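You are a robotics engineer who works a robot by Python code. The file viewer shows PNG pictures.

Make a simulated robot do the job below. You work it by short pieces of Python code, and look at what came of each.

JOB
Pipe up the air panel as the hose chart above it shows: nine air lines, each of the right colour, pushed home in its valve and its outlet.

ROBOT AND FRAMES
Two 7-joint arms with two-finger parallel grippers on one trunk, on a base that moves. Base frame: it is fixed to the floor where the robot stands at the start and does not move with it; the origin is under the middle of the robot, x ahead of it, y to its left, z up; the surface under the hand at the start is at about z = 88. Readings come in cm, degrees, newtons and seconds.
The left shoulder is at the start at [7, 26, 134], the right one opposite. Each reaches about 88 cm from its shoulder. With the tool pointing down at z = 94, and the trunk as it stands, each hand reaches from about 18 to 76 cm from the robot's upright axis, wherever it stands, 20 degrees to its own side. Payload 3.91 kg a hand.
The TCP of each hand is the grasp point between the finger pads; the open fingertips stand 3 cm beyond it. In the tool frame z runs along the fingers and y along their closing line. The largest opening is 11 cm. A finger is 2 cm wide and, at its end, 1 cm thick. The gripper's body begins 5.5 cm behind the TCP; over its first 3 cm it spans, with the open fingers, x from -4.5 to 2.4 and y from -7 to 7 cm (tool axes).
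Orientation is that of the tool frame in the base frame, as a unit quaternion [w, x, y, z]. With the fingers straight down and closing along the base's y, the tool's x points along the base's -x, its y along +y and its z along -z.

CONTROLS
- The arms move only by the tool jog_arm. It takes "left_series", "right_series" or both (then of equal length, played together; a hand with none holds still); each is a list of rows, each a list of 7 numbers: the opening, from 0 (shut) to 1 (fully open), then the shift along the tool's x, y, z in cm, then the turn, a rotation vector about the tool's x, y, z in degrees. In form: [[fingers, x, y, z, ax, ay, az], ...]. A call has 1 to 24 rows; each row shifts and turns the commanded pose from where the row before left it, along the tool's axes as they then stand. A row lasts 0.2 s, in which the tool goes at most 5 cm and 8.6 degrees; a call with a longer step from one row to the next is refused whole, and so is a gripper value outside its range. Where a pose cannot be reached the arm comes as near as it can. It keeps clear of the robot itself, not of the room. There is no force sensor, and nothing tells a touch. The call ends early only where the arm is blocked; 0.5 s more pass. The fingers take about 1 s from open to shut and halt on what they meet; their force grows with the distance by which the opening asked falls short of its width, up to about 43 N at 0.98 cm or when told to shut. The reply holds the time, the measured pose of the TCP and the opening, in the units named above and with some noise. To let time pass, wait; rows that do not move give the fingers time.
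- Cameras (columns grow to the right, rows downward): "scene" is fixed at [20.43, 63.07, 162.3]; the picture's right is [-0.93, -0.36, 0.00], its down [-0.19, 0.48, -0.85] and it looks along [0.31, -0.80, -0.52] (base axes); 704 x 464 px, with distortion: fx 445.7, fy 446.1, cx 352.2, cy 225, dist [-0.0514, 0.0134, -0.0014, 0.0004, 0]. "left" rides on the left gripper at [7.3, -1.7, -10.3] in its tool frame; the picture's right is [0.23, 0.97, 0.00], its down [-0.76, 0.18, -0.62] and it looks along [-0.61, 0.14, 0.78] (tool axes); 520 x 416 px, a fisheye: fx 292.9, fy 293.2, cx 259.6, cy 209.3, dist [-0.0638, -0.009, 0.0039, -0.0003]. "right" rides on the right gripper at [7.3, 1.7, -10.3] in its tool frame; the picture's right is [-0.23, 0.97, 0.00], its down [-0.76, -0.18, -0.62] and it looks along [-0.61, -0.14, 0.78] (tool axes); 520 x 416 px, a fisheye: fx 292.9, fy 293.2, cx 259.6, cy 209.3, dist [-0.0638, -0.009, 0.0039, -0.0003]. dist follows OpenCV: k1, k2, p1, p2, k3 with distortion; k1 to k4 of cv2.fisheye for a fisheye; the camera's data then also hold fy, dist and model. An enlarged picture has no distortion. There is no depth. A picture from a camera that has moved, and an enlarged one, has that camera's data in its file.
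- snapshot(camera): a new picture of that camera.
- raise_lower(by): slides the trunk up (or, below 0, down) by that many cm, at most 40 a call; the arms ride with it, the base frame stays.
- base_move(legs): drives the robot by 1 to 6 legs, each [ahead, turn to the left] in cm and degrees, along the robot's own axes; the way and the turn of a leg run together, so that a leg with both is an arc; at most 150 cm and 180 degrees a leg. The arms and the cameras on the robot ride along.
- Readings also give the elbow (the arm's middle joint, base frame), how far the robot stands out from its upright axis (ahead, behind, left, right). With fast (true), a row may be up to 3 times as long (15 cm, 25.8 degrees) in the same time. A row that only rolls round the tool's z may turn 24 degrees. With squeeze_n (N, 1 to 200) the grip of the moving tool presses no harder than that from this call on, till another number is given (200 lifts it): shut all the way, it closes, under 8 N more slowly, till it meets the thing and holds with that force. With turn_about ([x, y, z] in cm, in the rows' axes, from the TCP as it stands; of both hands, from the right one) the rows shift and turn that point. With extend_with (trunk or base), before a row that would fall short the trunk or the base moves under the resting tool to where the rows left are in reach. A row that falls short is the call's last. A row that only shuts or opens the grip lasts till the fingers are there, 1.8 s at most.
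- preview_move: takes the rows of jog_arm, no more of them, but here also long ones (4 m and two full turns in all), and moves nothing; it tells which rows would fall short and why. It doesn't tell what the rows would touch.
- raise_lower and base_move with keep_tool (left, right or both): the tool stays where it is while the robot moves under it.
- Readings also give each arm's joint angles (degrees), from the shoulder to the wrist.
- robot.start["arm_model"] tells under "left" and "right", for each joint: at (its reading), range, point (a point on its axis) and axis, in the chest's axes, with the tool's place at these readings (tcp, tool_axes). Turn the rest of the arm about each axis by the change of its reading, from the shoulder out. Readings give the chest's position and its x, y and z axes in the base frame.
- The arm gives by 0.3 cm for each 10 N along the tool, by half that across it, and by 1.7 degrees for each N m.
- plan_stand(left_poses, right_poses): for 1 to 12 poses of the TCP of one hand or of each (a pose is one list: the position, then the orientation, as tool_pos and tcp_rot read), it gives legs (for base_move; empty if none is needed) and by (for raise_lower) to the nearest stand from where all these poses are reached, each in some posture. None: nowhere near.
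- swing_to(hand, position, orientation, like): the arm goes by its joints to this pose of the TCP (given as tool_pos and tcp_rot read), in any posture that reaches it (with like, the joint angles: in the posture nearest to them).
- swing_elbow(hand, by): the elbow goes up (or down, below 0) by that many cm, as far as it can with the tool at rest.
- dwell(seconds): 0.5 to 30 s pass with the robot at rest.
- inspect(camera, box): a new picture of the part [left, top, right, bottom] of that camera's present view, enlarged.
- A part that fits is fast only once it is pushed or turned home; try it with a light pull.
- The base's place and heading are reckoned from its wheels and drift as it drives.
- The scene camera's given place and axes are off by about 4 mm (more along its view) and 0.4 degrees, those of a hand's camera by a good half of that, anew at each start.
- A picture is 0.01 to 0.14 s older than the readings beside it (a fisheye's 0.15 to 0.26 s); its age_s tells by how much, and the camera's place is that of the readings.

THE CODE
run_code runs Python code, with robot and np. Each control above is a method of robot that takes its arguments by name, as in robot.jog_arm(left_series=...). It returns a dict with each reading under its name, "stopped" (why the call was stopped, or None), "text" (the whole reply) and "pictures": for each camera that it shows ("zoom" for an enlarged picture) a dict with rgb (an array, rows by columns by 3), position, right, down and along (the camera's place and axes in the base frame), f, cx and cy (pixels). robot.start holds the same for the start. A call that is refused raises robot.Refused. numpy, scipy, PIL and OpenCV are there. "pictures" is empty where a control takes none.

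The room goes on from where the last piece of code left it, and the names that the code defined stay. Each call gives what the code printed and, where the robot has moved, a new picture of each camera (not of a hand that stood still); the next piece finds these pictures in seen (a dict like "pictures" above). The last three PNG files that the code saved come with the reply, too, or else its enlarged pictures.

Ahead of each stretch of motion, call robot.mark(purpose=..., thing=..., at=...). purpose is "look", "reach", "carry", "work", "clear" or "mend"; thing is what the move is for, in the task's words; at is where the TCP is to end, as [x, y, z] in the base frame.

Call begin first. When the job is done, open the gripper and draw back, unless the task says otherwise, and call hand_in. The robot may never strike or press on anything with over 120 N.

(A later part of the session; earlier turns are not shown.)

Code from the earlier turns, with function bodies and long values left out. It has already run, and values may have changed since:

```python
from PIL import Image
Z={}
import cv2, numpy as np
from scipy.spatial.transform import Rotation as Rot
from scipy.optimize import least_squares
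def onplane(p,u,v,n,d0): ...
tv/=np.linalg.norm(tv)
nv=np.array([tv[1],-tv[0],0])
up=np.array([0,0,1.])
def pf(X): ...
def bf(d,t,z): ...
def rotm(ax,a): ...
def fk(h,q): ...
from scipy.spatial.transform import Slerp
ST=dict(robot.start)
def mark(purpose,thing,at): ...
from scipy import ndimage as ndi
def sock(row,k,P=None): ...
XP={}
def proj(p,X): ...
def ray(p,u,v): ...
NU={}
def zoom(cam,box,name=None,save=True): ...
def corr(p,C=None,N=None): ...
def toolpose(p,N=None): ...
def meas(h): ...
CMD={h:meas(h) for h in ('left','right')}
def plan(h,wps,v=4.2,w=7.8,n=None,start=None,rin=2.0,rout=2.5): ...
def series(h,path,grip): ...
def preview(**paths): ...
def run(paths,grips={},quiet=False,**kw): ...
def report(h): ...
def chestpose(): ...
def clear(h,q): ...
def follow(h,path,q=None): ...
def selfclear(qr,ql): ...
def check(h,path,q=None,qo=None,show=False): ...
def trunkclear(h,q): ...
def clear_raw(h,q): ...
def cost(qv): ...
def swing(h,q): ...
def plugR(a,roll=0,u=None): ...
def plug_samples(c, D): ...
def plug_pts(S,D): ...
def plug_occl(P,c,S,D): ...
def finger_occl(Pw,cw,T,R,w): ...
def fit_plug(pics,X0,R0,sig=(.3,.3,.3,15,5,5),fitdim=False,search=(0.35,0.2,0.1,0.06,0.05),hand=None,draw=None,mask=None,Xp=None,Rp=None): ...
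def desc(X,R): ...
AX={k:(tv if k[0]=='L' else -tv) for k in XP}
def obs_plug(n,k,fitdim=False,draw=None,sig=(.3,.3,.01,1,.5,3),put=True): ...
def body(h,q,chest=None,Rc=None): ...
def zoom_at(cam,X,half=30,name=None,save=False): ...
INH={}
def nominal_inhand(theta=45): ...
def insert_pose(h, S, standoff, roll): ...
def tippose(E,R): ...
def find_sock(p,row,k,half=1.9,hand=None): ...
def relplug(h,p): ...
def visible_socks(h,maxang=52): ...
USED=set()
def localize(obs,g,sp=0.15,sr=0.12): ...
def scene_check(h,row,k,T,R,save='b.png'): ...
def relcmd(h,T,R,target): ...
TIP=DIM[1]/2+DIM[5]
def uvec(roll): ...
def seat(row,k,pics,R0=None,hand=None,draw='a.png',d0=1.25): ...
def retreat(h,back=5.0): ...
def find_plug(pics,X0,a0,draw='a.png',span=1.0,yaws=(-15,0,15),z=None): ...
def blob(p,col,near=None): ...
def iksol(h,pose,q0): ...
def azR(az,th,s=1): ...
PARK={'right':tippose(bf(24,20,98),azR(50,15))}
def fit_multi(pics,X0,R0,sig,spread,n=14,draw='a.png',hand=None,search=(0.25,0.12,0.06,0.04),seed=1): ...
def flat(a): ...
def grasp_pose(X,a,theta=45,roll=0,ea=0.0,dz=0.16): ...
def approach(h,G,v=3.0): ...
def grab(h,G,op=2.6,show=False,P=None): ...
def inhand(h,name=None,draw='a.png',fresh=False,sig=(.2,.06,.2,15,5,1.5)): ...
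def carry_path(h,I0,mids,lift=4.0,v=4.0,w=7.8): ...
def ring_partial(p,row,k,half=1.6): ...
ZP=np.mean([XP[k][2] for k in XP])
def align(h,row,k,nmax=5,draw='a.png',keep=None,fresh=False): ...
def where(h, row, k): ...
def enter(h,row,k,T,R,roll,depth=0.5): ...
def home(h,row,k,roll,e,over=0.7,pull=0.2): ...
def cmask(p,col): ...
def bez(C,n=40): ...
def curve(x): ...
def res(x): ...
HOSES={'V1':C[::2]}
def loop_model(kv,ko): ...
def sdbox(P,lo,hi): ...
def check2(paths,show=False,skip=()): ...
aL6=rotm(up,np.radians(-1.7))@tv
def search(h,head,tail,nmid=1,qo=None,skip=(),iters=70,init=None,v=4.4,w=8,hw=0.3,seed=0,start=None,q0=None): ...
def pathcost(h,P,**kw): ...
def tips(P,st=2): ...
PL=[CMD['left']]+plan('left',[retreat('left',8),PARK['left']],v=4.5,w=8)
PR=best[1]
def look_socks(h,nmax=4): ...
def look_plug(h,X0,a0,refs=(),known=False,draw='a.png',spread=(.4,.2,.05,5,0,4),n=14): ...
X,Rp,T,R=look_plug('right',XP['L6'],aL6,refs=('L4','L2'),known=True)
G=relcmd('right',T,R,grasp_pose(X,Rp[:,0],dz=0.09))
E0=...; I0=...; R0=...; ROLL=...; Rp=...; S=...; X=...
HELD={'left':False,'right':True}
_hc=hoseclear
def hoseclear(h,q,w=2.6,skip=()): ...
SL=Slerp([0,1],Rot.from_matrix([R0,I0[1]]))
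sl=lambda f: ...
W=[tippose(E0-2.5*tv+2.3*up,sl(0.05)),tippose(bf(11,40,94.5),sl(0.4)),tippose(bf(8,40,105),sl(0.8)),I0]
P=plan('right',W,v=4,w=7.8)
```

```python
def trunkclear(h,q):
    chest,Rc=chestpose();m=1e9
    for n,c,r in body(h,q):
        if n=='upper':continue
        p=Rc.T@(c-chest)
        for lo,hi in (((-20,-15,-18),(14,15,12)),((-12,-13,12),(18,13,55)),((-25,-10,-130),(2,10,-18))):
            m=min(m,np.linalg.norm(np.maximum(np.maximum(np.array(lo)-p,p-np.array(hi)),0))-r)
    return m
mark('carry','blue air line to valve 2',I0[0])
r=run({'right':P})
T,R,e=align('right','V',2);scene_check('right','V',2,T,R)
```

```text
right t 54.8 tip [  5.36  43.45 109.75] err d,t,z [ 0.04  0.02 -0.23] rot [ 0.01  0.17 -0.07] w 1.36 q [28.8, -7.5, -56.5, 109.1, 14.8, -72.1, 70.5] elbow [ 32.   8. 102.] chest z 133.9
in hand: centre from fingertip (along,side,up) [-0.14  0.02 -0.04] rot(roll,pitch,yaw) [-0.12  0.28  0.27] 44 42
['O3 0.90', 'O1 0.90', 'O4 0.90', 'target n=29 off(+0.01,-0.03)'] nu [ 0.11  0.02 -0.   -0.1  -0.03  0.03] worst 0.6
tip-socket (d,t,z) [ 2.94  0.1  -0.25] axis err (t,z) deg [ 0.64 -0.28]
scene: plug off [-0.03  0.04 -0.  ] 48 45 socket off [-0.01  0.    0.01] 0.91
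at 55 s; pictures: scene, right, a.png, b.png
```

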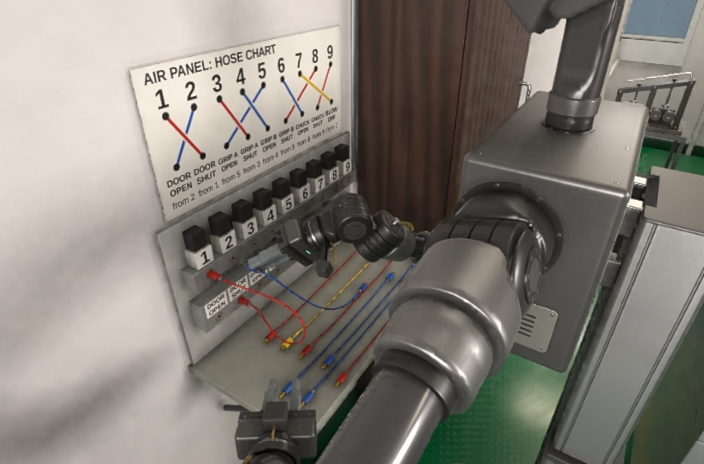

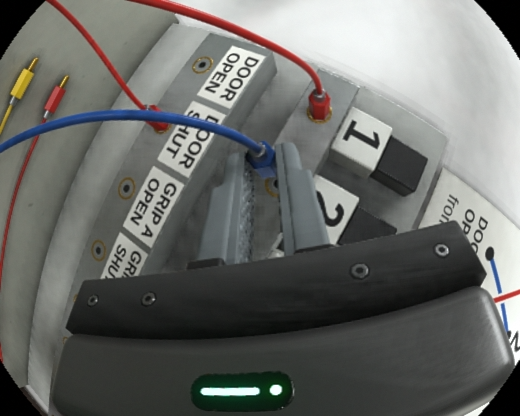

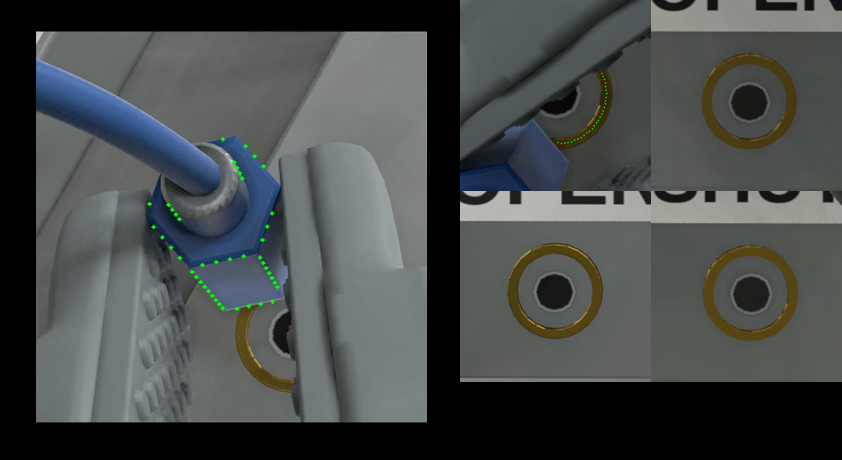

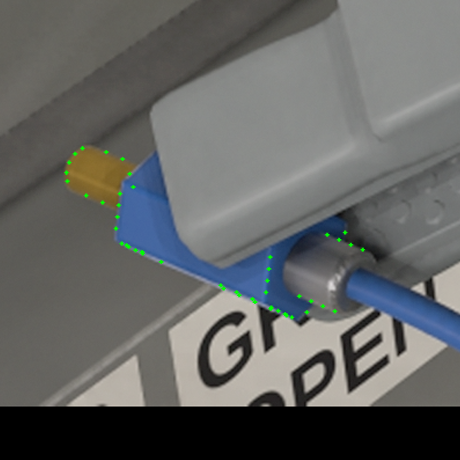

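```python
def insert(h,row,k,T,R,roll,thing,over=0.7,pull=0.25):
    S=sock(row,k);u=uvec(roll);pose_=lambda so:relcmd(h,T,R,insert_pose(h,S,so,roll))
    A,B,H=pose_(0.6),pose_(-0.5),pose_(-1.25)
    mark('work',thing,H[0])
    r=run({h:plan(h,[A],v=1.6,rout=1.0)+[((A[0]+B[0])/2,B[1]),B]});T1,R1,e,z=where(h,row,k);ims=[z['rgb']]
    if r.get('stopped') or e[0]>-0.22 or np.hypot(e[1],e[2])>0.15:
        print('NOT IN');Image.fromarray(z['rgb']).save('a.png');return False
    P=[(B[0]+nv*(0.75+over)*s-0.2*u*s,B[1]) for s in (0.3,0.6,0.85,1,1)]+[(H[0]+nv*0.2-0.05*u,H[1]),(H[0]-nv*pull+0.05*u,H[1])]
    r=run({h:P});T1,R1,e,z=where(h,row,k);ims.append(z['rgb'])
    x,ri=INH[h];X,Rp,i=fit_plug([z],T1+R1@x,R1@ri,sig=(.15,.04,.06,4,.3,.3),hand=(T1,R1,ST[h+'_width']+0.14),search=(0.06,0.04))
    print('  slip along',round(float((R1.T@(X-T1)-x)@ri[:,0]),2),i['n'],i['inl'],'gap',round(pf(X)[0]-1.2,2))
    Image.fromarray(np.hstack(ims)).save('a.png')
    ok=e[0]<-1.13 and not r.get('stopped')
    if ok:USED.add((row,k))
    return ok
ok=insert('right','V',2,T,R,ROLL,'blue air line into valve 2');print(ok)
_=seat('V',2,[zoom_at('scene',sock('V',2)-nv*1.5,12)],hand=(*meas('right'),1.5),draw='b.png')
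zoom('scene',[225,225,425,375],'c')
```

```text
right t 56.1 tip [  2.09  43.41 110.04] err d,t,z [ 0.21  0.06 -0.17] rot [ 0.08  0.46 -0.4 ] w 1.36 q [28.1, -10.7, -47.9, 104.3, 5.3, -69.4, 71.3] elbow [ 32.  10. 103.] chest z 133.89
  tip-socket if no slip [0.06 0.03 0.11] from 5 sockets
NOT IN
False
V 2 gap of hex to face 0.316 off [-0.01  0.01] 24 20 0.02
at 56 s; pictures: scene, right, a.png, b.png, c.png
```

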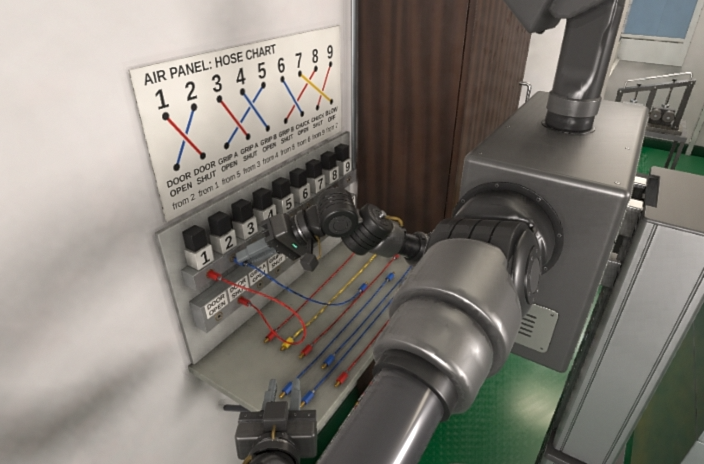

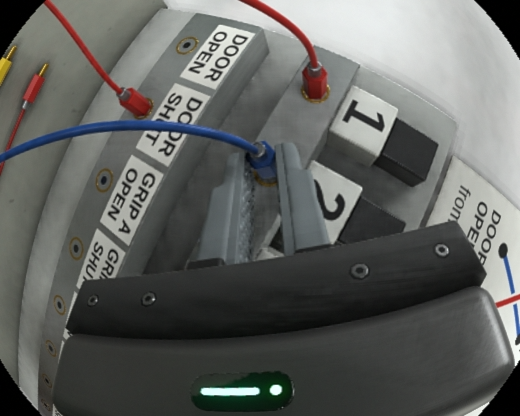

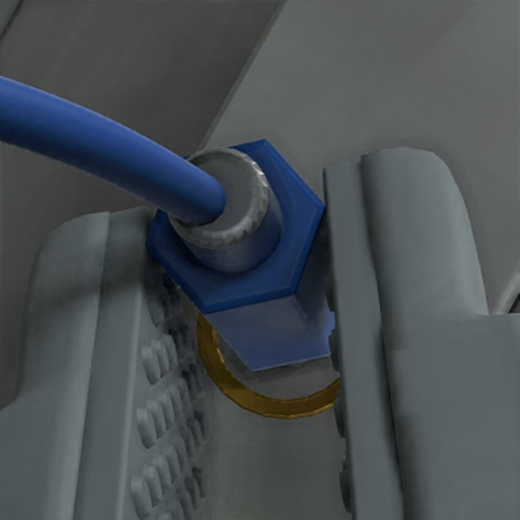

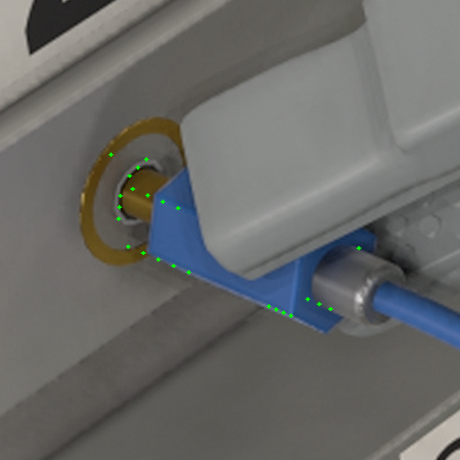

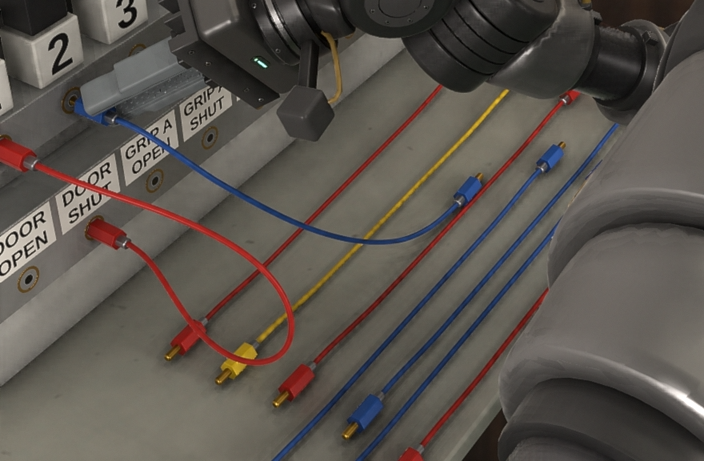

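```python
ps=zoom_at('scene',sock('V',2)-nv*1.5,12)
Tm,Rm=meas('right');x,ri=INH['right']
X,Rp,i=fit_multi([ps],sock('V',2)-nv*2.2,Rm@ri,(.4,.05,.05,4,1,1),(.25,.02,.02,1,0,0),hand=(Tm,Rm,1.5),draw='a.png');print(pf(X+TIP*Rp[:,0])-pf(sock('V',2)),i['n'],i['inl'])
for r_,k_,L in [v for v in visible_socks('right') if v[:2] not in USED][:8]:
    z=zoom_at('right',sock(r_,k_),max(24,293*2.0/L));f=find_sock(z,r_,k_);print(r_,k_,round(L),f and (round(f[1],2),np.round(f[2],2)))
print(NU[z['g']])
```

```text
[-0.43 -0.01  0.  ] 45 42
V 2 17 (0.53, array([ 0.04, -0.  ]))
V 3 18 None
O 3 23 (0.91, array([0.01, 0.02]))
O 1 24 (0.91, array([0.  , 0.02]))
O 4 25 (0.91, array([0., 0.]))
O 5 28 (0.91, array([-0.02, -0.01]))
[-0.25  0.14  0.12  0.03 -0.02 -0.21]
at 56 s; pictures: a.png
```

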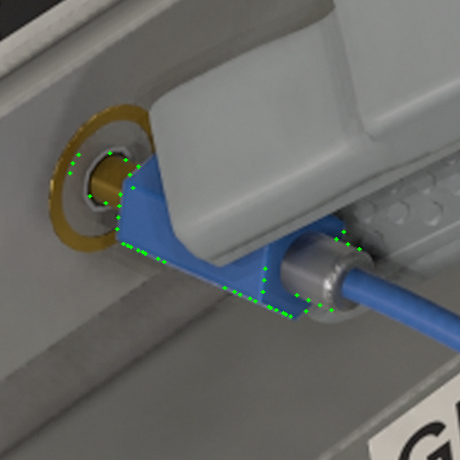

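```python
def push(h,row,k,roll,over=0.7,pull=0.25):
    u=uvec(roll);B=CMD[h];H=(B[0]+0.75*nv,B[1]);Pl=(H[0]-nv*pull+0.05*u,H[1])
    P=[(B[0]+nv*(0.75+over)*s-0.2*u*s,B[1]) for s in (0.3,0.6,0.85,1,1)]+[(H[0]+nv*0.2-0.05*u,H[1]),Pl,Pl]
    r=run({h:P});T1,R1,e,z=where(h,row,k)
    x,ri=INH[h];X,Rp,i=fit_plug([z],T1+R1@x,R1@ri,sig=(.15,.04,.06,4,.3,.3),hand=(T1,R1,ST[h+'_width']+0.14),search=(0.06,0.04))
    print('  slip along',round(float((R1.T@(X-T1)-x)@ri[:,0]),2),i['n'],i['inl'],'gap',round(pf(X)[0]-1.2,2))
    Image.fromarray(z['rgb']).save('a.png')
    ok=e[0]<-1.13 and not r.get('stopped')
    if ok:USED.add((row,k))
    return ok
def insert(h,row,k,T,R,roll,thing):
    S=sock(row,k);pose_=lambda so:relcmd(h,T,R,insert_pose(h,S,so,roll))
    A,B,H=pose_(0.6),pose_(-0.5),pose_(-1.25)
    mark('work',thing,H[0])
    r=run({h:plan(h,[A],v=1.6,rout=1.0)+[((A[0]+B[0])/2,B[1]),B,B]});T1,R1,e,z=where(h,row,k)
    if r.get('stopped') or e[0]>-0.25 or np.hypot(e[1],e[2])>0.15:
        print('NOT IN');Image.fromarray(z['rgb']).save('a.png');return False
    return push(h,row,k,roll)
ok=push('right','V',2,ROLL);print(ok)
_=seat('V',2,[zoom_at('scene',sock('V',2)-nv*1.5,12)],hand=(*meas('right'),1.5),draw='b.png')
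```

```text
right t 57.8 tip [  1.21  43.43 110.03] err d,t,z [-0.15  0.14 -0.23] rot [ 0.09 -0.15 -0.02] w 1.36 q [30.3, -9.2, -49.1, 103.1, 3.0, -68.6, 76.5] elbow [ 31.  10. 103.] chest z 134.08
  tip-socket if no slip [-1.15  0.    0.04] from 5 sockets
  slip along -0.01 43 42 gap 0.11
True
V 2 gap of hex to face -0.073 off [ 0.01 -0.01] 40 40 0.02
at 58 s; pictures: scene, right, a.png, b.png
```

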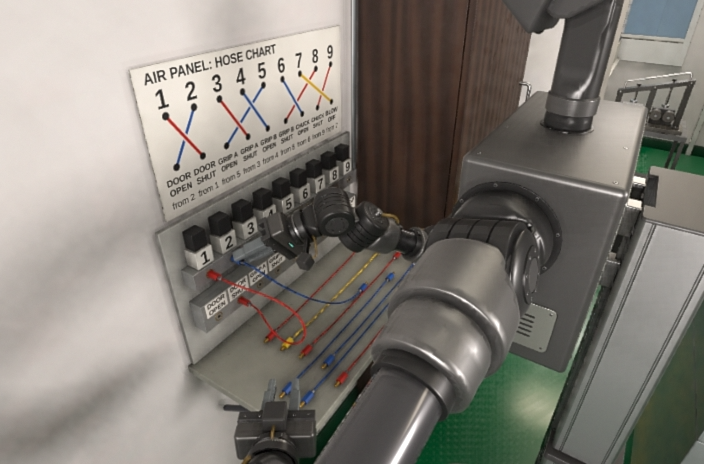

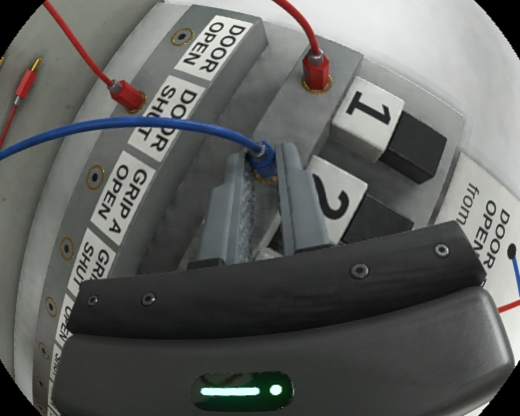

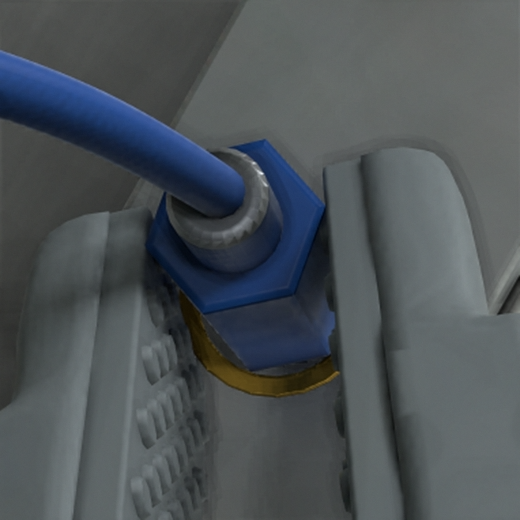

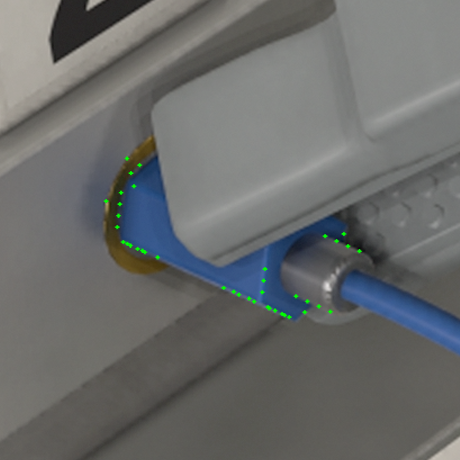

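```python
HELD['right']=False
def ringgap(h,row,k,z):
    f=ring_partial(z,row,k)
    if not f:return None
    T,R=toolpose(z);x,ri=INH[h];X=T+R@x;a=R@ri[:,0];o,d=ray(corr(z),*f[0])
    s=np.linalg.lstsq(np.c_[a,-d],o-X,rcond=None)[0];return round(float(s[0]-1.2),2),f[1]
print('gap by ring',ringgap('right','V',2,zoom('right',[222,120,306,204])))
PARK['right']=tippose(bf(29,16,98),azR(45,5))
P=[CMD['right']]+plan('right',[retreat('right',9),PARK['right']],v=4.5,w=8);print(tips(P))
if check2({'right':P}):
    mark('clear','blue air line in valve 2',PARK['right'][0])
    r=run({'right':P},{'right':2.6/11})
    ps=zoom_at('scene',bf(13,15,88.6),24,'b',True)
    u,v=blob(ps,'blue',(352,230,120));X0=onplane(corr(ps),u,v,up,ZP);print(pf(X0))
    ps=zoom_at('scene',X0,13)
    XB,RB,i=fit_multi([ps],X0,plugR(rotm(up,np.radians(8))@-tv),(.6,.5,.06,10,.5,10),(.3,.2,.03,8,0,8),n=24);print(desc(XB,RB),i['n'],i['inl'])
```

```text
gap by ring (0.02, 32)
[[1, 43, 110], [5, 40, 112], [11, 34, 111], [17, 29, 107], [21, 24, 104], [26, 19, 100], [29, 16, 98]]
right 13 rows {'cab': -0.5, 'panel': 5.1, 'shelf': 7.3, 'trunk': 3.5, 'margin': 0.0, 'err': 3.7} hose (4.5, 'finger', 'V1@d3') row 1 end q [  23.   49. -121.  130.   64.    2.   11.] elbow [ 43. -26. 109.]
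arm to arm 24.6 | right hand would fall short: row 5, 6, 7, 8, 9, 10, 11 (row 5: the arm can't take that pose from this posture; short by 0.6 cm and 1.0 degrees; another posture of the arm reaches the last pose; with extend_with the robot looks for a place from which the rows are in reach)
at 58 s; pictures: scene, 374_zoom.png
```

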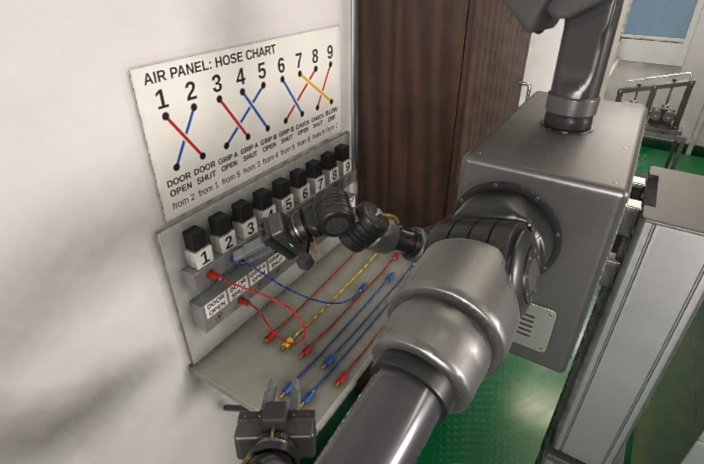

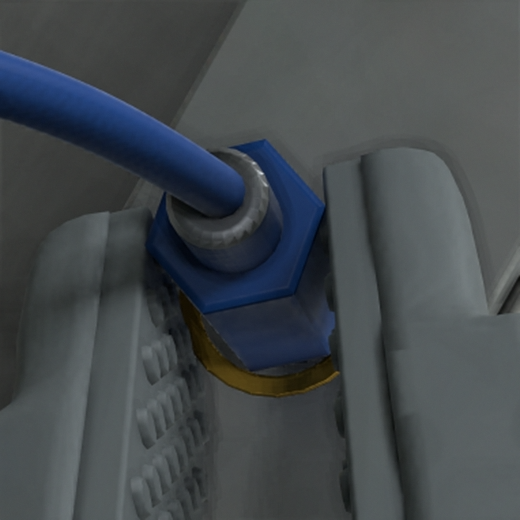

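```python
def half_model(row,k,XB,aB):
    A=sock(row,k)-3.2*nv;B=np.array(XB)-2*flat(aB);L=np.linalg.norm(A-B)
    return bez([A,A-nv*10,(A-nv*10+B-flat(aB)*14)/2*[1,1,0]+up*(A[2]*0.35+88.5*0.65),B-flat(aB)*12,B],50)
HOSES['V2']=half_model('V',2,bf(13.3,15.5,88.6),rotm(up,np.radians(10))@-tv)
best=None
for seed,init in enumerate(([0,3,-3,0,0,0,0,0,-3,0,0,0],[-3,0,-5,0,0,-10,-3,-3,-4,0,0,0])):
    W=search('right',[retreat('right',5)],[PARK['right']],nmid=2,init=init,iters=130,hw=1.0,seed=seed)
    P=[CMD['right']]+plan('right',W,v=4.5,w=8);print(tips(P));c=pathcost('right',P,hw=1.0)
    if best is None or c<best[0]:best=(c,P)
P=best[1];ok=check2({'right':P},True)
```

```text
search 6.3 [[3.0, -7.0, -4.0, -3.0, -5.0, 8.0], [1.0, -2.0, -2.0, -8.0, -10.0, 5.0]]
[[1, 43, 110], [5, 40, 111], [10, 33, 108], [14, 27, 105], [18, 24, 102], [23, 21, 101], [28, 17, 98]]
search 6.7 [[-3.0, 7.0, -3.0, 18.0, 7.0, 5.0], [0.0, -1.0, -1.0, 14.0, 10.0, -5.0]]
[[1, 43, 110], [6, 41, 111], [11, 38, 106], [16, 31, 103], [21, 24, 102], [25, 20, 100], [28, 17, 99], [29, 16, 98]]
right 14 rows {'cab': 4.6, 'panel': 5.1, 'shelf': 6.6, 'trunk': 9.4, 'margin': 9.9, 'err': 0.0} hose (0.3, 'finger', 'V2@d3') row 1 end q [-19.  49. -57. 131.  23.   2.  10.] elbow [ 59. -25. 108.]
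    [(0.3, 'finger'), (0.6, 'finger'), (2.9, 'finger'), (4.8, 'finger'), (6.6, 'finger'), (8.3, 'finger'), (9.8, 'finger'), (10.8, 'finger'), (11.1, 'finger'), (11.6, 'finger'), (12.6, 'finger'), (14.2, 'finger'), (15.5, 'finger'), (16.1, 'finger')]
arm to arm 24.6 | every row is in reach
at 58 s; pictures: scene
```

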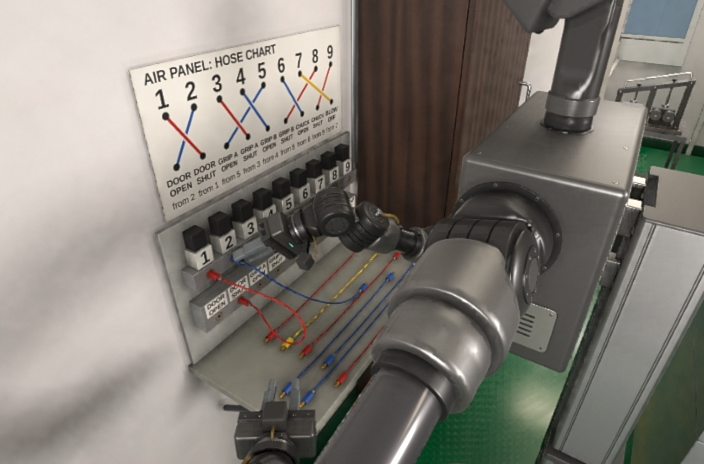

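```python
def trunkclear(h,q):
    chest,Rc=chestpose();m=1e9
    for n,c,r in body(h,q):
        if n=='upper':continue
        p=Rc.T@(c-chest)
        for lo,hi in (((-20,-16,-28),(16,16,12)),((-12,-13,12),(20,13,55))):
            m=min(m,np.linalg.norm(np.maximum(np.maximum(np.array(lo)-p,p-np.array(hi)),0))-r)
    return m
def scene_plug(col,Xg,a0,half=22,yaw_spread=8,draw='a.png'):
    ps=zoom_at('scene',Xg,half,'b',True)
    u,v=blob(ps,col,(352,230,130));X0=onplane(corr(ps),u,v,up,ZP)
    ps=zoom_at('scene',X0,13)
    XB,RB,i=fit_multi([ps],X0,plugR(a0),(.6,.5,.06,12,.5,12),(.3,.2,.03,10,0,yaw_spread),n=24,draw=draw);print('blob',pf(X0),'fit',desc(XB,RB),i['n'],i['inl']);return XB,RB,ps
if check2({'right':P}):
    mark('clear','blue air line in valve 2',PARK['right'][0])
    r=run({'right':P},{'right':2.6/11})
    XB,RB,ps=scene_plug('blue',bf(13,15,88.6),rotm(up,np.radians(8))@-tv)
```

```text
right 14 rows {'cab': 4.6, 'panel': 5.1, 'shelf': 6.6, 'trunk': 2.3, 'margin': 9.9, 'err': 0.0} hose (0.3, 'finger', 'V2@d3') row 1 end q [-19.  49. -57. 131.  23.   2.  10.] elbow [ 59. -25. 108.]
arm to arm 24.6 | every row is in reach
right t 61.5 tip [28.97 16.17 98.13] err d,t,z [-0.04  0.16  0.12] rot [-0.31 -0.09 -0.06] w 2.63 q [-19.1, 48.7, -56.8, 131.0, 22.1, 1.9, 9.9] elbow [ 59. -25. 108.] chest z 133.94
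blob [13.62 14.63 88.66] fit [13.65 14.98 88.66] yaw(from +t toward the panel) 176.8 pitch 0.5 roll -0.3 70 62
at 61 s; pictures: scene, right, b.png, a.png
```

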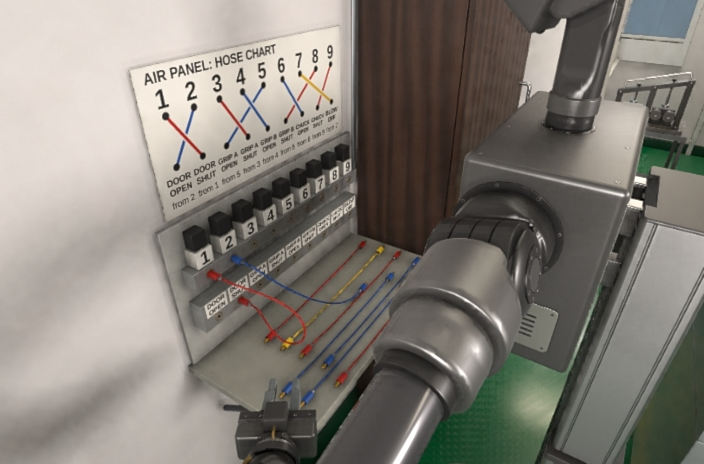

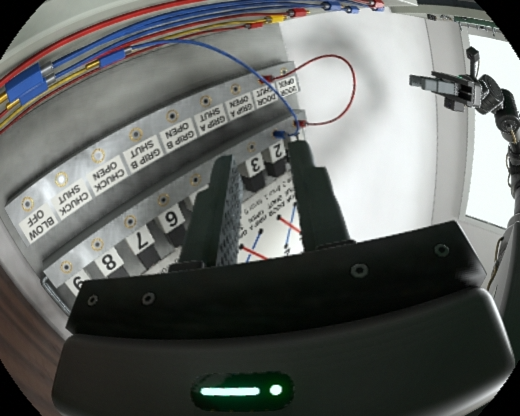

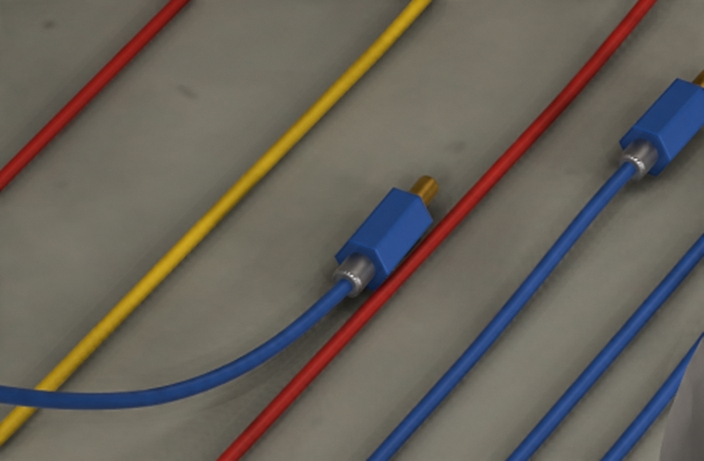

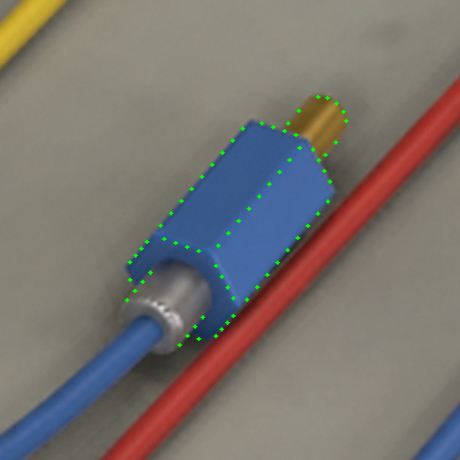

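```python
def fit_hose(pics,col,A,B,aB,x0=None,save='b.png',length=38.7):
    DTs=[ndi.distance_transform_edt(~cmask(p,col)) for p in pics];Q=[corr(p) for p in pics]
    m1=(A-nv*10+B-aB*10)/2
    x0=np.r_[9,pf(m1),9] if x0 is None else x0
    def curve(x): return bez([A,A-nv*x[0],bf(*x[1:4]),B-aB*x[4],B],60)
    def res(x):
        C=curve(x);out=[]
        for q,D in zip(Q,DTs):
            u=proj(q,C[3:-3]);H,W=D.shape;ins=(u[:,0]>0)&(u[:,0]<W)&(u[:,1]>0)&(u[:,1]<H)
            out.append(ndi.map_coordinates(D,u[:,::-1].T,order=1,mode='nearest')*ins*np.linalg.norm(C[3:-3]-q['position'],axis=1)/q['f'])
        return np.concatenate(out+[[np.linalg.norm(np.diff(C,axis=0),axis=1).sum()-length]])
    g=np.random.default_rng(0);best=None
    for j in range(10):
        s=least_squares(res,x0+g.normal(size=5)*3*(j>0),loss='soft_l1',f_scale=0.3,diff_step=1e-3)
        if best is None or s.cost<best.cost:best=s
    C=curve(best.x);ims=[]
    for p,q in zip(pics,Q):
        im=p['rgb'].copy()
        for u in proj(q,C[::2]):cv2.circle(im,tuple(np.round(u).astype(int)),2,(0,255,0),-1)
        ims.append(cv2.resize(im,(int(im.shape[1]*460/im.shape[0]),460)))
    Image.fromarray(np.hstack(ims)).save(save);print('hose fit',round(best.cost,2),np.array([pf(c) for c in C[::6]]).round(1).tolist());return C
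aB=flat(RB[:,0])
HOSES['V2']=fit_hose([zoom('scene',[225,240,385,320]),zoom('right',[95,15,315,160])],'blue',sock('V',2)-3.2*nv,XB-2*aB,aB)
pb=Z['b'];print('red',[pf(onplane(corr(pb),u,v,up,88.23)) for u,v in [(365,313),(420,254),(470,200)]],'yellow',[pf(onplane(corr(pb),u,v,up,88.23)) for u,v in [(180,252),(240,190),(300,130)]])
G=grasp_pose(XB,aB,ea=0.3,dz=0.65)
preL=(G[0]-9*G[1][:,2]+1.0*up-1.5*nv,G[1])
W=search('left',[],[preL],nmid=2,init=[4,0,2,0,0,0,6,-3,2,0,0,0],iters=130,hw=1.5,qo=np.array(ST['right_joint angles']))
P=plan('left',W,v=4.5,w=8);print(tips(P));check2({'left':P+plan('left',[G],start=preL)},True)
```

```text
hose fit 0.04 [[3.2, 43.5, 110.0], [5.7, 43.2, 109.5], [7.6, 42.3, 108.0], [8.9, 40.8, 105.8], [10.0, 38.7, 103.0], [11.0, 36.0, 99.8], [11.9, 32.8, 96.6], [12.7, 29.2, 93.5], [13.4, 25.1, 90.9], [13.8, 20.8, 89.2]]
red [array([14.48, 17.22, 88.23]), array([14.46, 14.57, 88.23]), array([14.43, 12.07, 88.23])] yellow [array([ 9.37, 17.68, 88.23]), array([ 9.31, 14.83, 88.23]), array([ 9.28, 11.93, 88.23])]
search 5.2 [[0.0, -3.0, -1.0, -9.0, -1.0, 9.0], [2.0, -5.0, -3.0, -6.0, -4.0, 6.0]]
[[24, 55, 102], [22, 48, 100], [21, 39, 99], [20, 31, 97], [18, 25, 96], [16, 22, 97]]
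left 17 rows {'cab': 29.0, 'panel': 7.9, 'shelf': 3.8, 'trunk': 10.2, 'margin': 13.8, 'err': 0.0} hose (-0.5, 'fore', 'V1@d15') row 17 end q [ 47.  11. -73.  89. -48. -21.  51.] elbow [ 23.  58. 109.]
    [(12.0, 'finger'), (8.5, 'finger'), (4.6, 'finger'), (0.9, 'finger'), (2.1, 'finger'), (1.5, 'hand'), (1.7, 'hand'), (3.0, 'hand'), (2.9, 'stalk'), (3.1, 'fore'), (4.2, 'fore'), (4.0, 'stalk'), (3.5, 'stalk'), (2.2, 'fore'), (0.9, 'fore'), (-0.2, 'fore'), (-0.5, 'fore')]
arm to arm 17.9 | every row is in reach
at 61 s; pictures: scene, b.png
```

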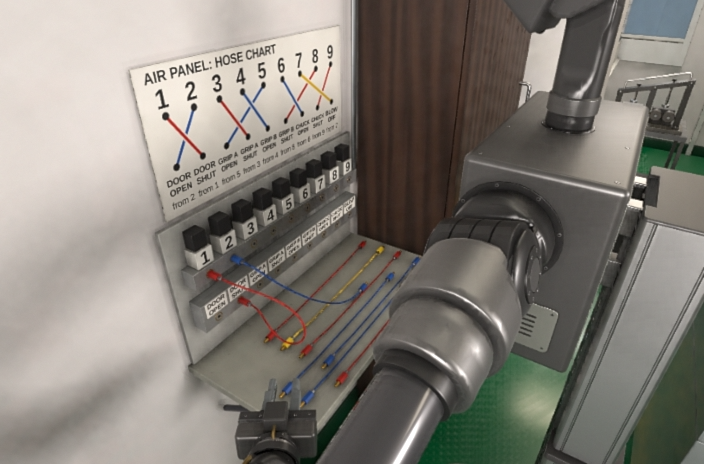

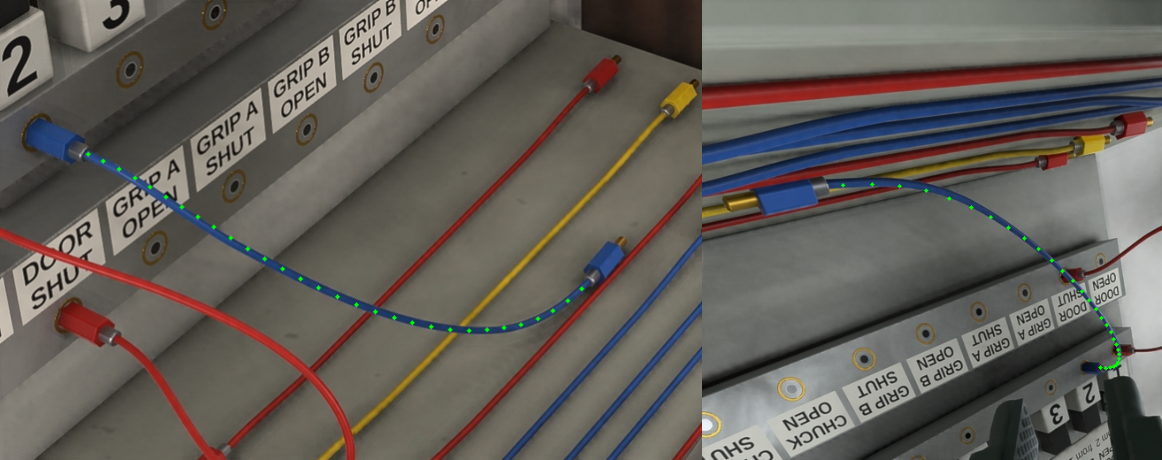

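```python
def still(P,n=1): return list(P)+[P[-1]]*n
mark('reach','blue air line for DOOR OPEN, free plug',G[0])
r=run({'left':still(P)},{'left':2.4/11})
X,Rp,T,R=look_plug('left',XB,aB,refs=('R4','R2','R7','R5'),known=True)
```

```text
left t 64.2 tip [15.56 21.02 96.69] err d,t,z [ 0.07 -0.02  0.01] rot [-0.02 -0.07 -0.02] w 2.39 q [52.3, 22.0, -70.4, 109.1, -56.5, -20.9, 66.2] elbow [ 22.  65. 113.] chest z 133.94
refs 4 4 nu [-0.01  0.27 -0.16 -0.36 -0.01  0.22] worst 1.7 | plug [13.65 14.98 88.66] yaw(from +t toward the panel) 177.4 pitch 0.0 roll -0.8 79 67 | tool-cmd [-0.01  0.22 -0.03]
at 64 s; pictures: scene, left, a.png
```

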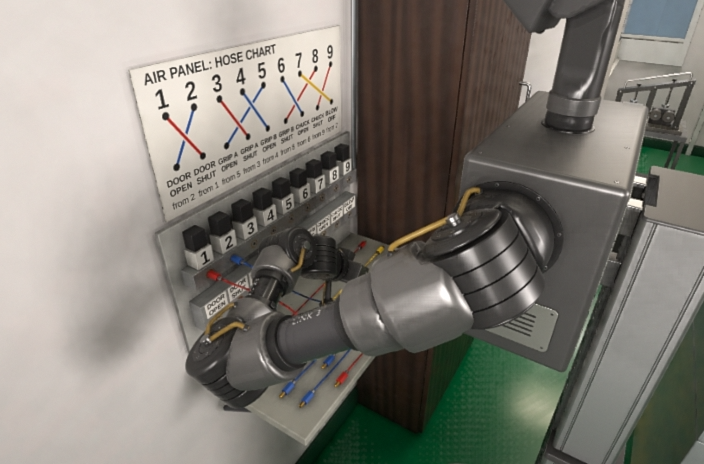

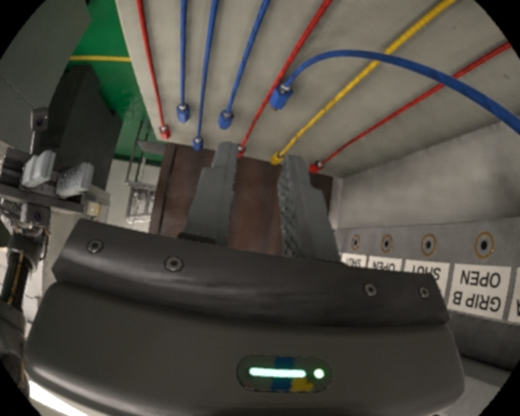

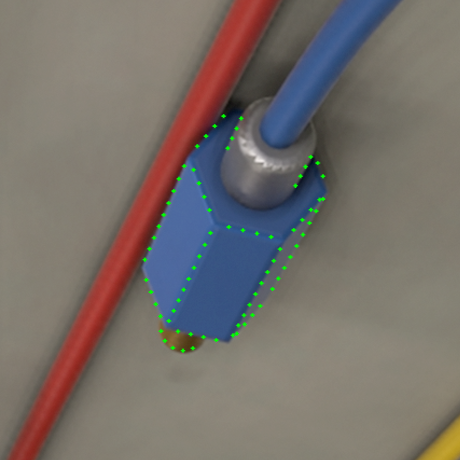

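```python
G=relcmd('left',T,R,grasp_pose(X,Rp[:,0],ea=0.3,dz=0.5))
N1=(G[0]+2.2*nv,G[1]);N2=(G[0]+1.8*nv,G[1])
P=plan('left',[(G[0]-4*G[1][:,2]+1.2*up,G[1]),(G[0]-1.0*G[1][:,2]+0.6*up,G[1]),G],v=3,rout=3)+plan('left',[N1],v=0.8,start=G)+[N2,N2]
mark('work','slide the free blue plug off the red hose beside it',N2[0])
r=run({'left':P})
X1=X+1.75*nv
z=zoom('left',[205,105,315,215],'c')
T,R=toolpose(z)
X,Rp,i=fit_multi([z],X1,plugR(flat(Rp[:,0])),(.5,.4,.25,15,2,12),(.2,.2,.1,10,0,6),n=24,hand=(T,R,2.5));print(desc(X,Rp),i['n'],i['inl'],'in tool',(X-T-3*R[:,2])@R@nominal_inhand()[1])
```

```text
left t 67.0 tip [11.81 14.55 89.18] err d,t,z [-0.08  0.03  0.05] rot [ 0.07 -0.08 -0.33] w 2.39 q [50.1, 10.6, -75.3, 84.8, -47.3, -16.6, 50.6] elbow [ 22.  57. 110.] chest z 133.98
[12.12 16.54 88.78] yaw(from +t toward the panel) 178.0 pitch -0.5 roll -0.9 70 66 in tool [-2.01 -0.25 -0.46]
at 67 s; pictures: scene, left, c.png, a.png
```

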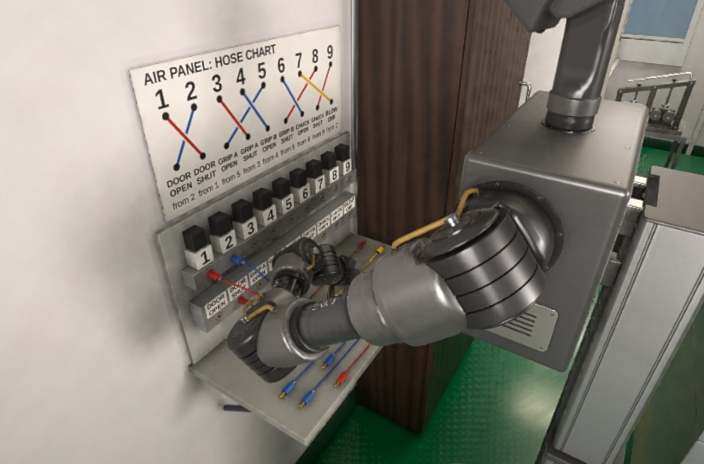

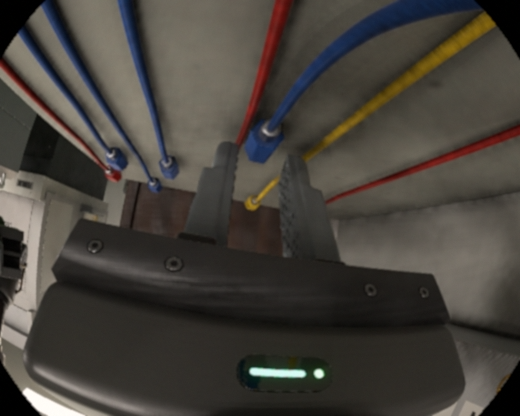

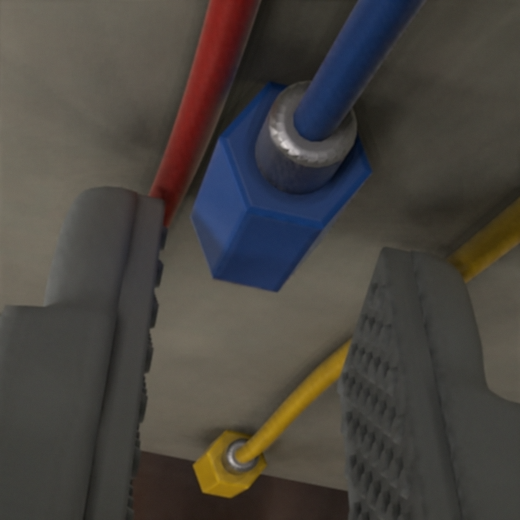

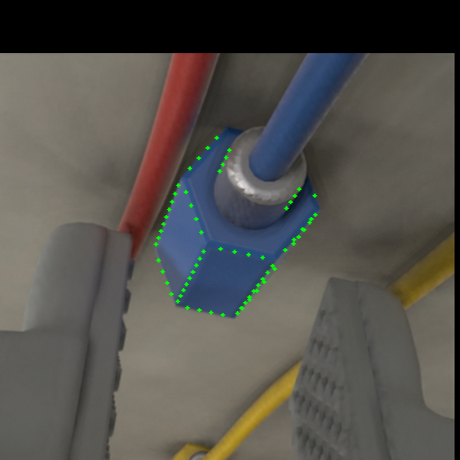

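```python
q=corr(z);zs=X[2]-0.43
print('red',[pf(onplane(q,u,v,up,zs)).round(2) for u,v in [(235,0),(205,110),(172,195)]])
print('yellow',[pf(onplane(q,u,v,up,zs)).round(2) for u,v in [(518,217),(458,265),(350,350),(300,395)]])
print('tip',pf(T+3*R[:,2]))
z2=zoom('left',[170,0,400,230],'b');q2=corr(z2)
```

```text
red [array([13.16, 19.46, 88.35]), array([13.03, 17.22, 88.35]), array([13.  , 14.64, 88.35])]
yellow [array([ 9.4 , 16.48, 88.35]), array([ 9.36, 14.55, 88.35]), array([ 9.3 ,  9.45, 88.35]), array([ 9.14,  5.34, 88.35])]
tip [11.77 14.54 89.22]
at 67 s; pictures: b.png
```

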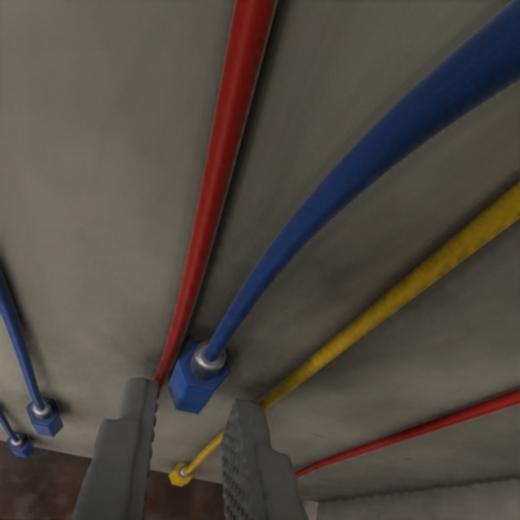

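```python
T0,R0=CMD['left'];Ev=pf(T+3*R[:,2]);Ev[2]=89.17
def at(d,t,z): return (T0-nv*(d-Ev[0])+tv*(t-Ev[1])+up*(z-Ev[2]),R0)
P=[at(11.8,13.6,89.5),at(11.6,12.6,89.7),at(11.3,12.3,89.6),at(11.3,12.3,89.2),at(11.3,12.3,88.8),at(11.3,12.3,88.8),at(11.65,12.3,88.8),at(12.0,12.3,88.8),at(12.3,12.4,88.8),at(12.3,12.4,88.8)]
Gs=np.array([2.4,2.0,0.4,0.4,0.4,0.4,1.1,1.8,2.5,2.5])/11
mark('mend','sweep the red hose away from the free blue plug',P[-1][0])
r=run({'left':P},{'left':Gs})
z=zoom('left',[190,60,330,200],'c');T,R=toolpose(z);q=corr(z)
X,Rp,i=fit_multi([z],X,Rp,(.6,.4,.25,15,2,12),(.5,.2,.1,10,0,6),n=24,hand=(T,R,2.6));print(desc(X,Rp),i['n'],i['inl'],'in tool',(X-T-3*R[:,2])@R@nominal_inhand()[1])
```

```text
left t 69.2 tip [12.38 12.35 88.91] err d,t,z [-0.03 -0.04  0.16] rot [-0.14  0.07 -0.01] w 2.47 q [49.8, 7.6, -75.8, 83.0, -46.7, -18.4, 50.4] elbow [ 22.  55. 110.] chest z 133.98
[12.04 16.59 88.8 ] yaw(from +t toward the panel) 177.8 pitch -0.5 roll 0.2 60 59 in tool [-4.2   0.52 -0.23]
at 69 s; pictures: scene, left, c.png, a.png
```

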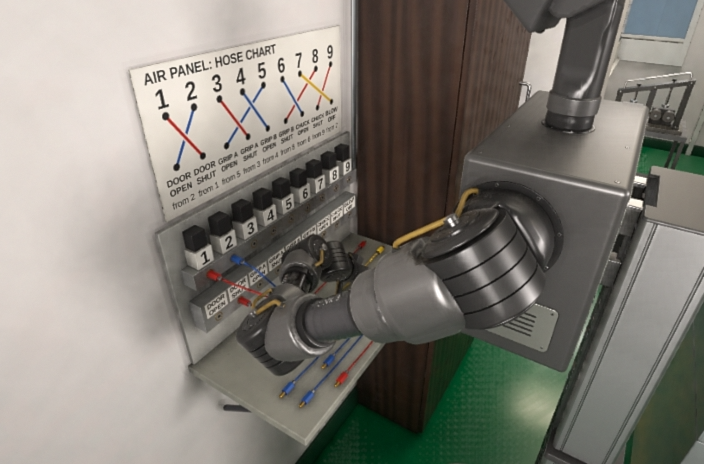

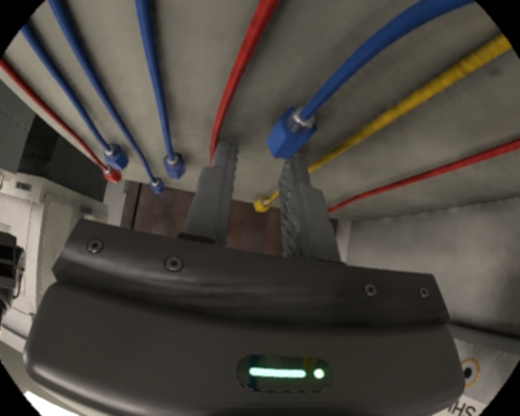

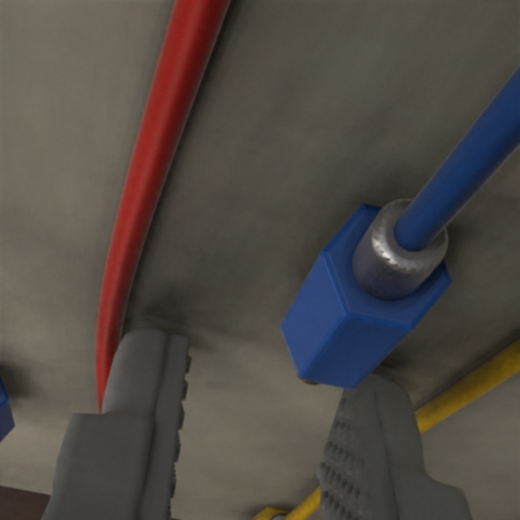

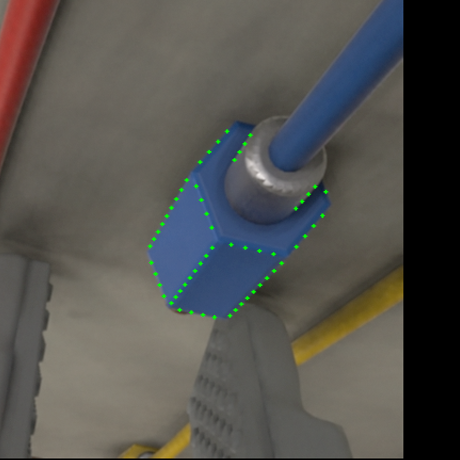

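```python
G=relcmd('left',T,R,grasp_pose(X,Rp[:,0],ea=0.05,dz=0.12));T0,R0=CMD['left']
dv=G[0]-T0;al=flat(Rp[:,0]);lat=dv-al*(dv@al)
P=[(T0+lat*0.8+al*(dv@al)*0.15,G[1]),(T0+lat+al*(dv@al)*0.45,G[1]),(T0+lat+al*(dv@al)*0.75,G[1]),(T0+lat+al*(dv@al)*0.93,G[1]),G,G]
mark('reach','blue air line for DOOR OPEN, free plug',G[0])
r=run({'left':P},{'left':2.4/11})
z=zoom('left',[205,105,315,215],'c');T,R=toolpose(z)
X,Rp,i=fit_multi([z],T+R@nominal_inhand()[0],Rp,(.6,.4,.25,15,2,8),(.5,.2,.1,5,0,3),n=16,hand=(T,R,2.5));e=(X-T-3*R[:,2])@R@nominal_inhand()[1];print(desc(X,Rp),i['n'],i['inl'],'in tool',e)
if abs(e[0]+0.1)<0.35 and abs(e[1])<0.3:
    r=run({'left':[G]},{'left':0});HELD['left']=True
    p,X,Rp=inhand('left',fresh=True);print(desc(X,Rp))
```

```text
left t 70.6 tip [12.1  16.51 88.71] err d,t,z [ 0.02 -0.03  0.02] rot [ 0.05 -0.34  0.23] w 2.47 q [48.9, 13.6, -74.5, 86.8, -47.1, -15.5, 48.7] elbow [ 22.  59. 110.] chest z 134.02
[12.03 16.75 88.71] yaw(from +t toward the panel) 177.8 pitch -0.5 roll 0.6 61 55 in tool [-0.2   0.04 -0.08]
left t 71.2 tip [11.98 16.63 88.68] err d,t,z [-0.09  0.08 -0.  ] rot [ 0.01 -0.17  0.06] w 1.34 q [49.0, 13.6, -74.5, 86.8, -47.3, -15.7, 49.0] elbow [ 22.  59. 110.] chest z 134.02
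in hand: centre from fingertip (along,side,up) [-0.03 -0.01 -0.06] rot(roll,pitch,yaw) [1.22 0.48 0.17] 42 39
[11.96 16.7  88.68] yaw(from +t toward the panel) 177.8 pitch -0.4 roll 1.2
at 71 s; pictures: scene, left, c.png, a.png
```

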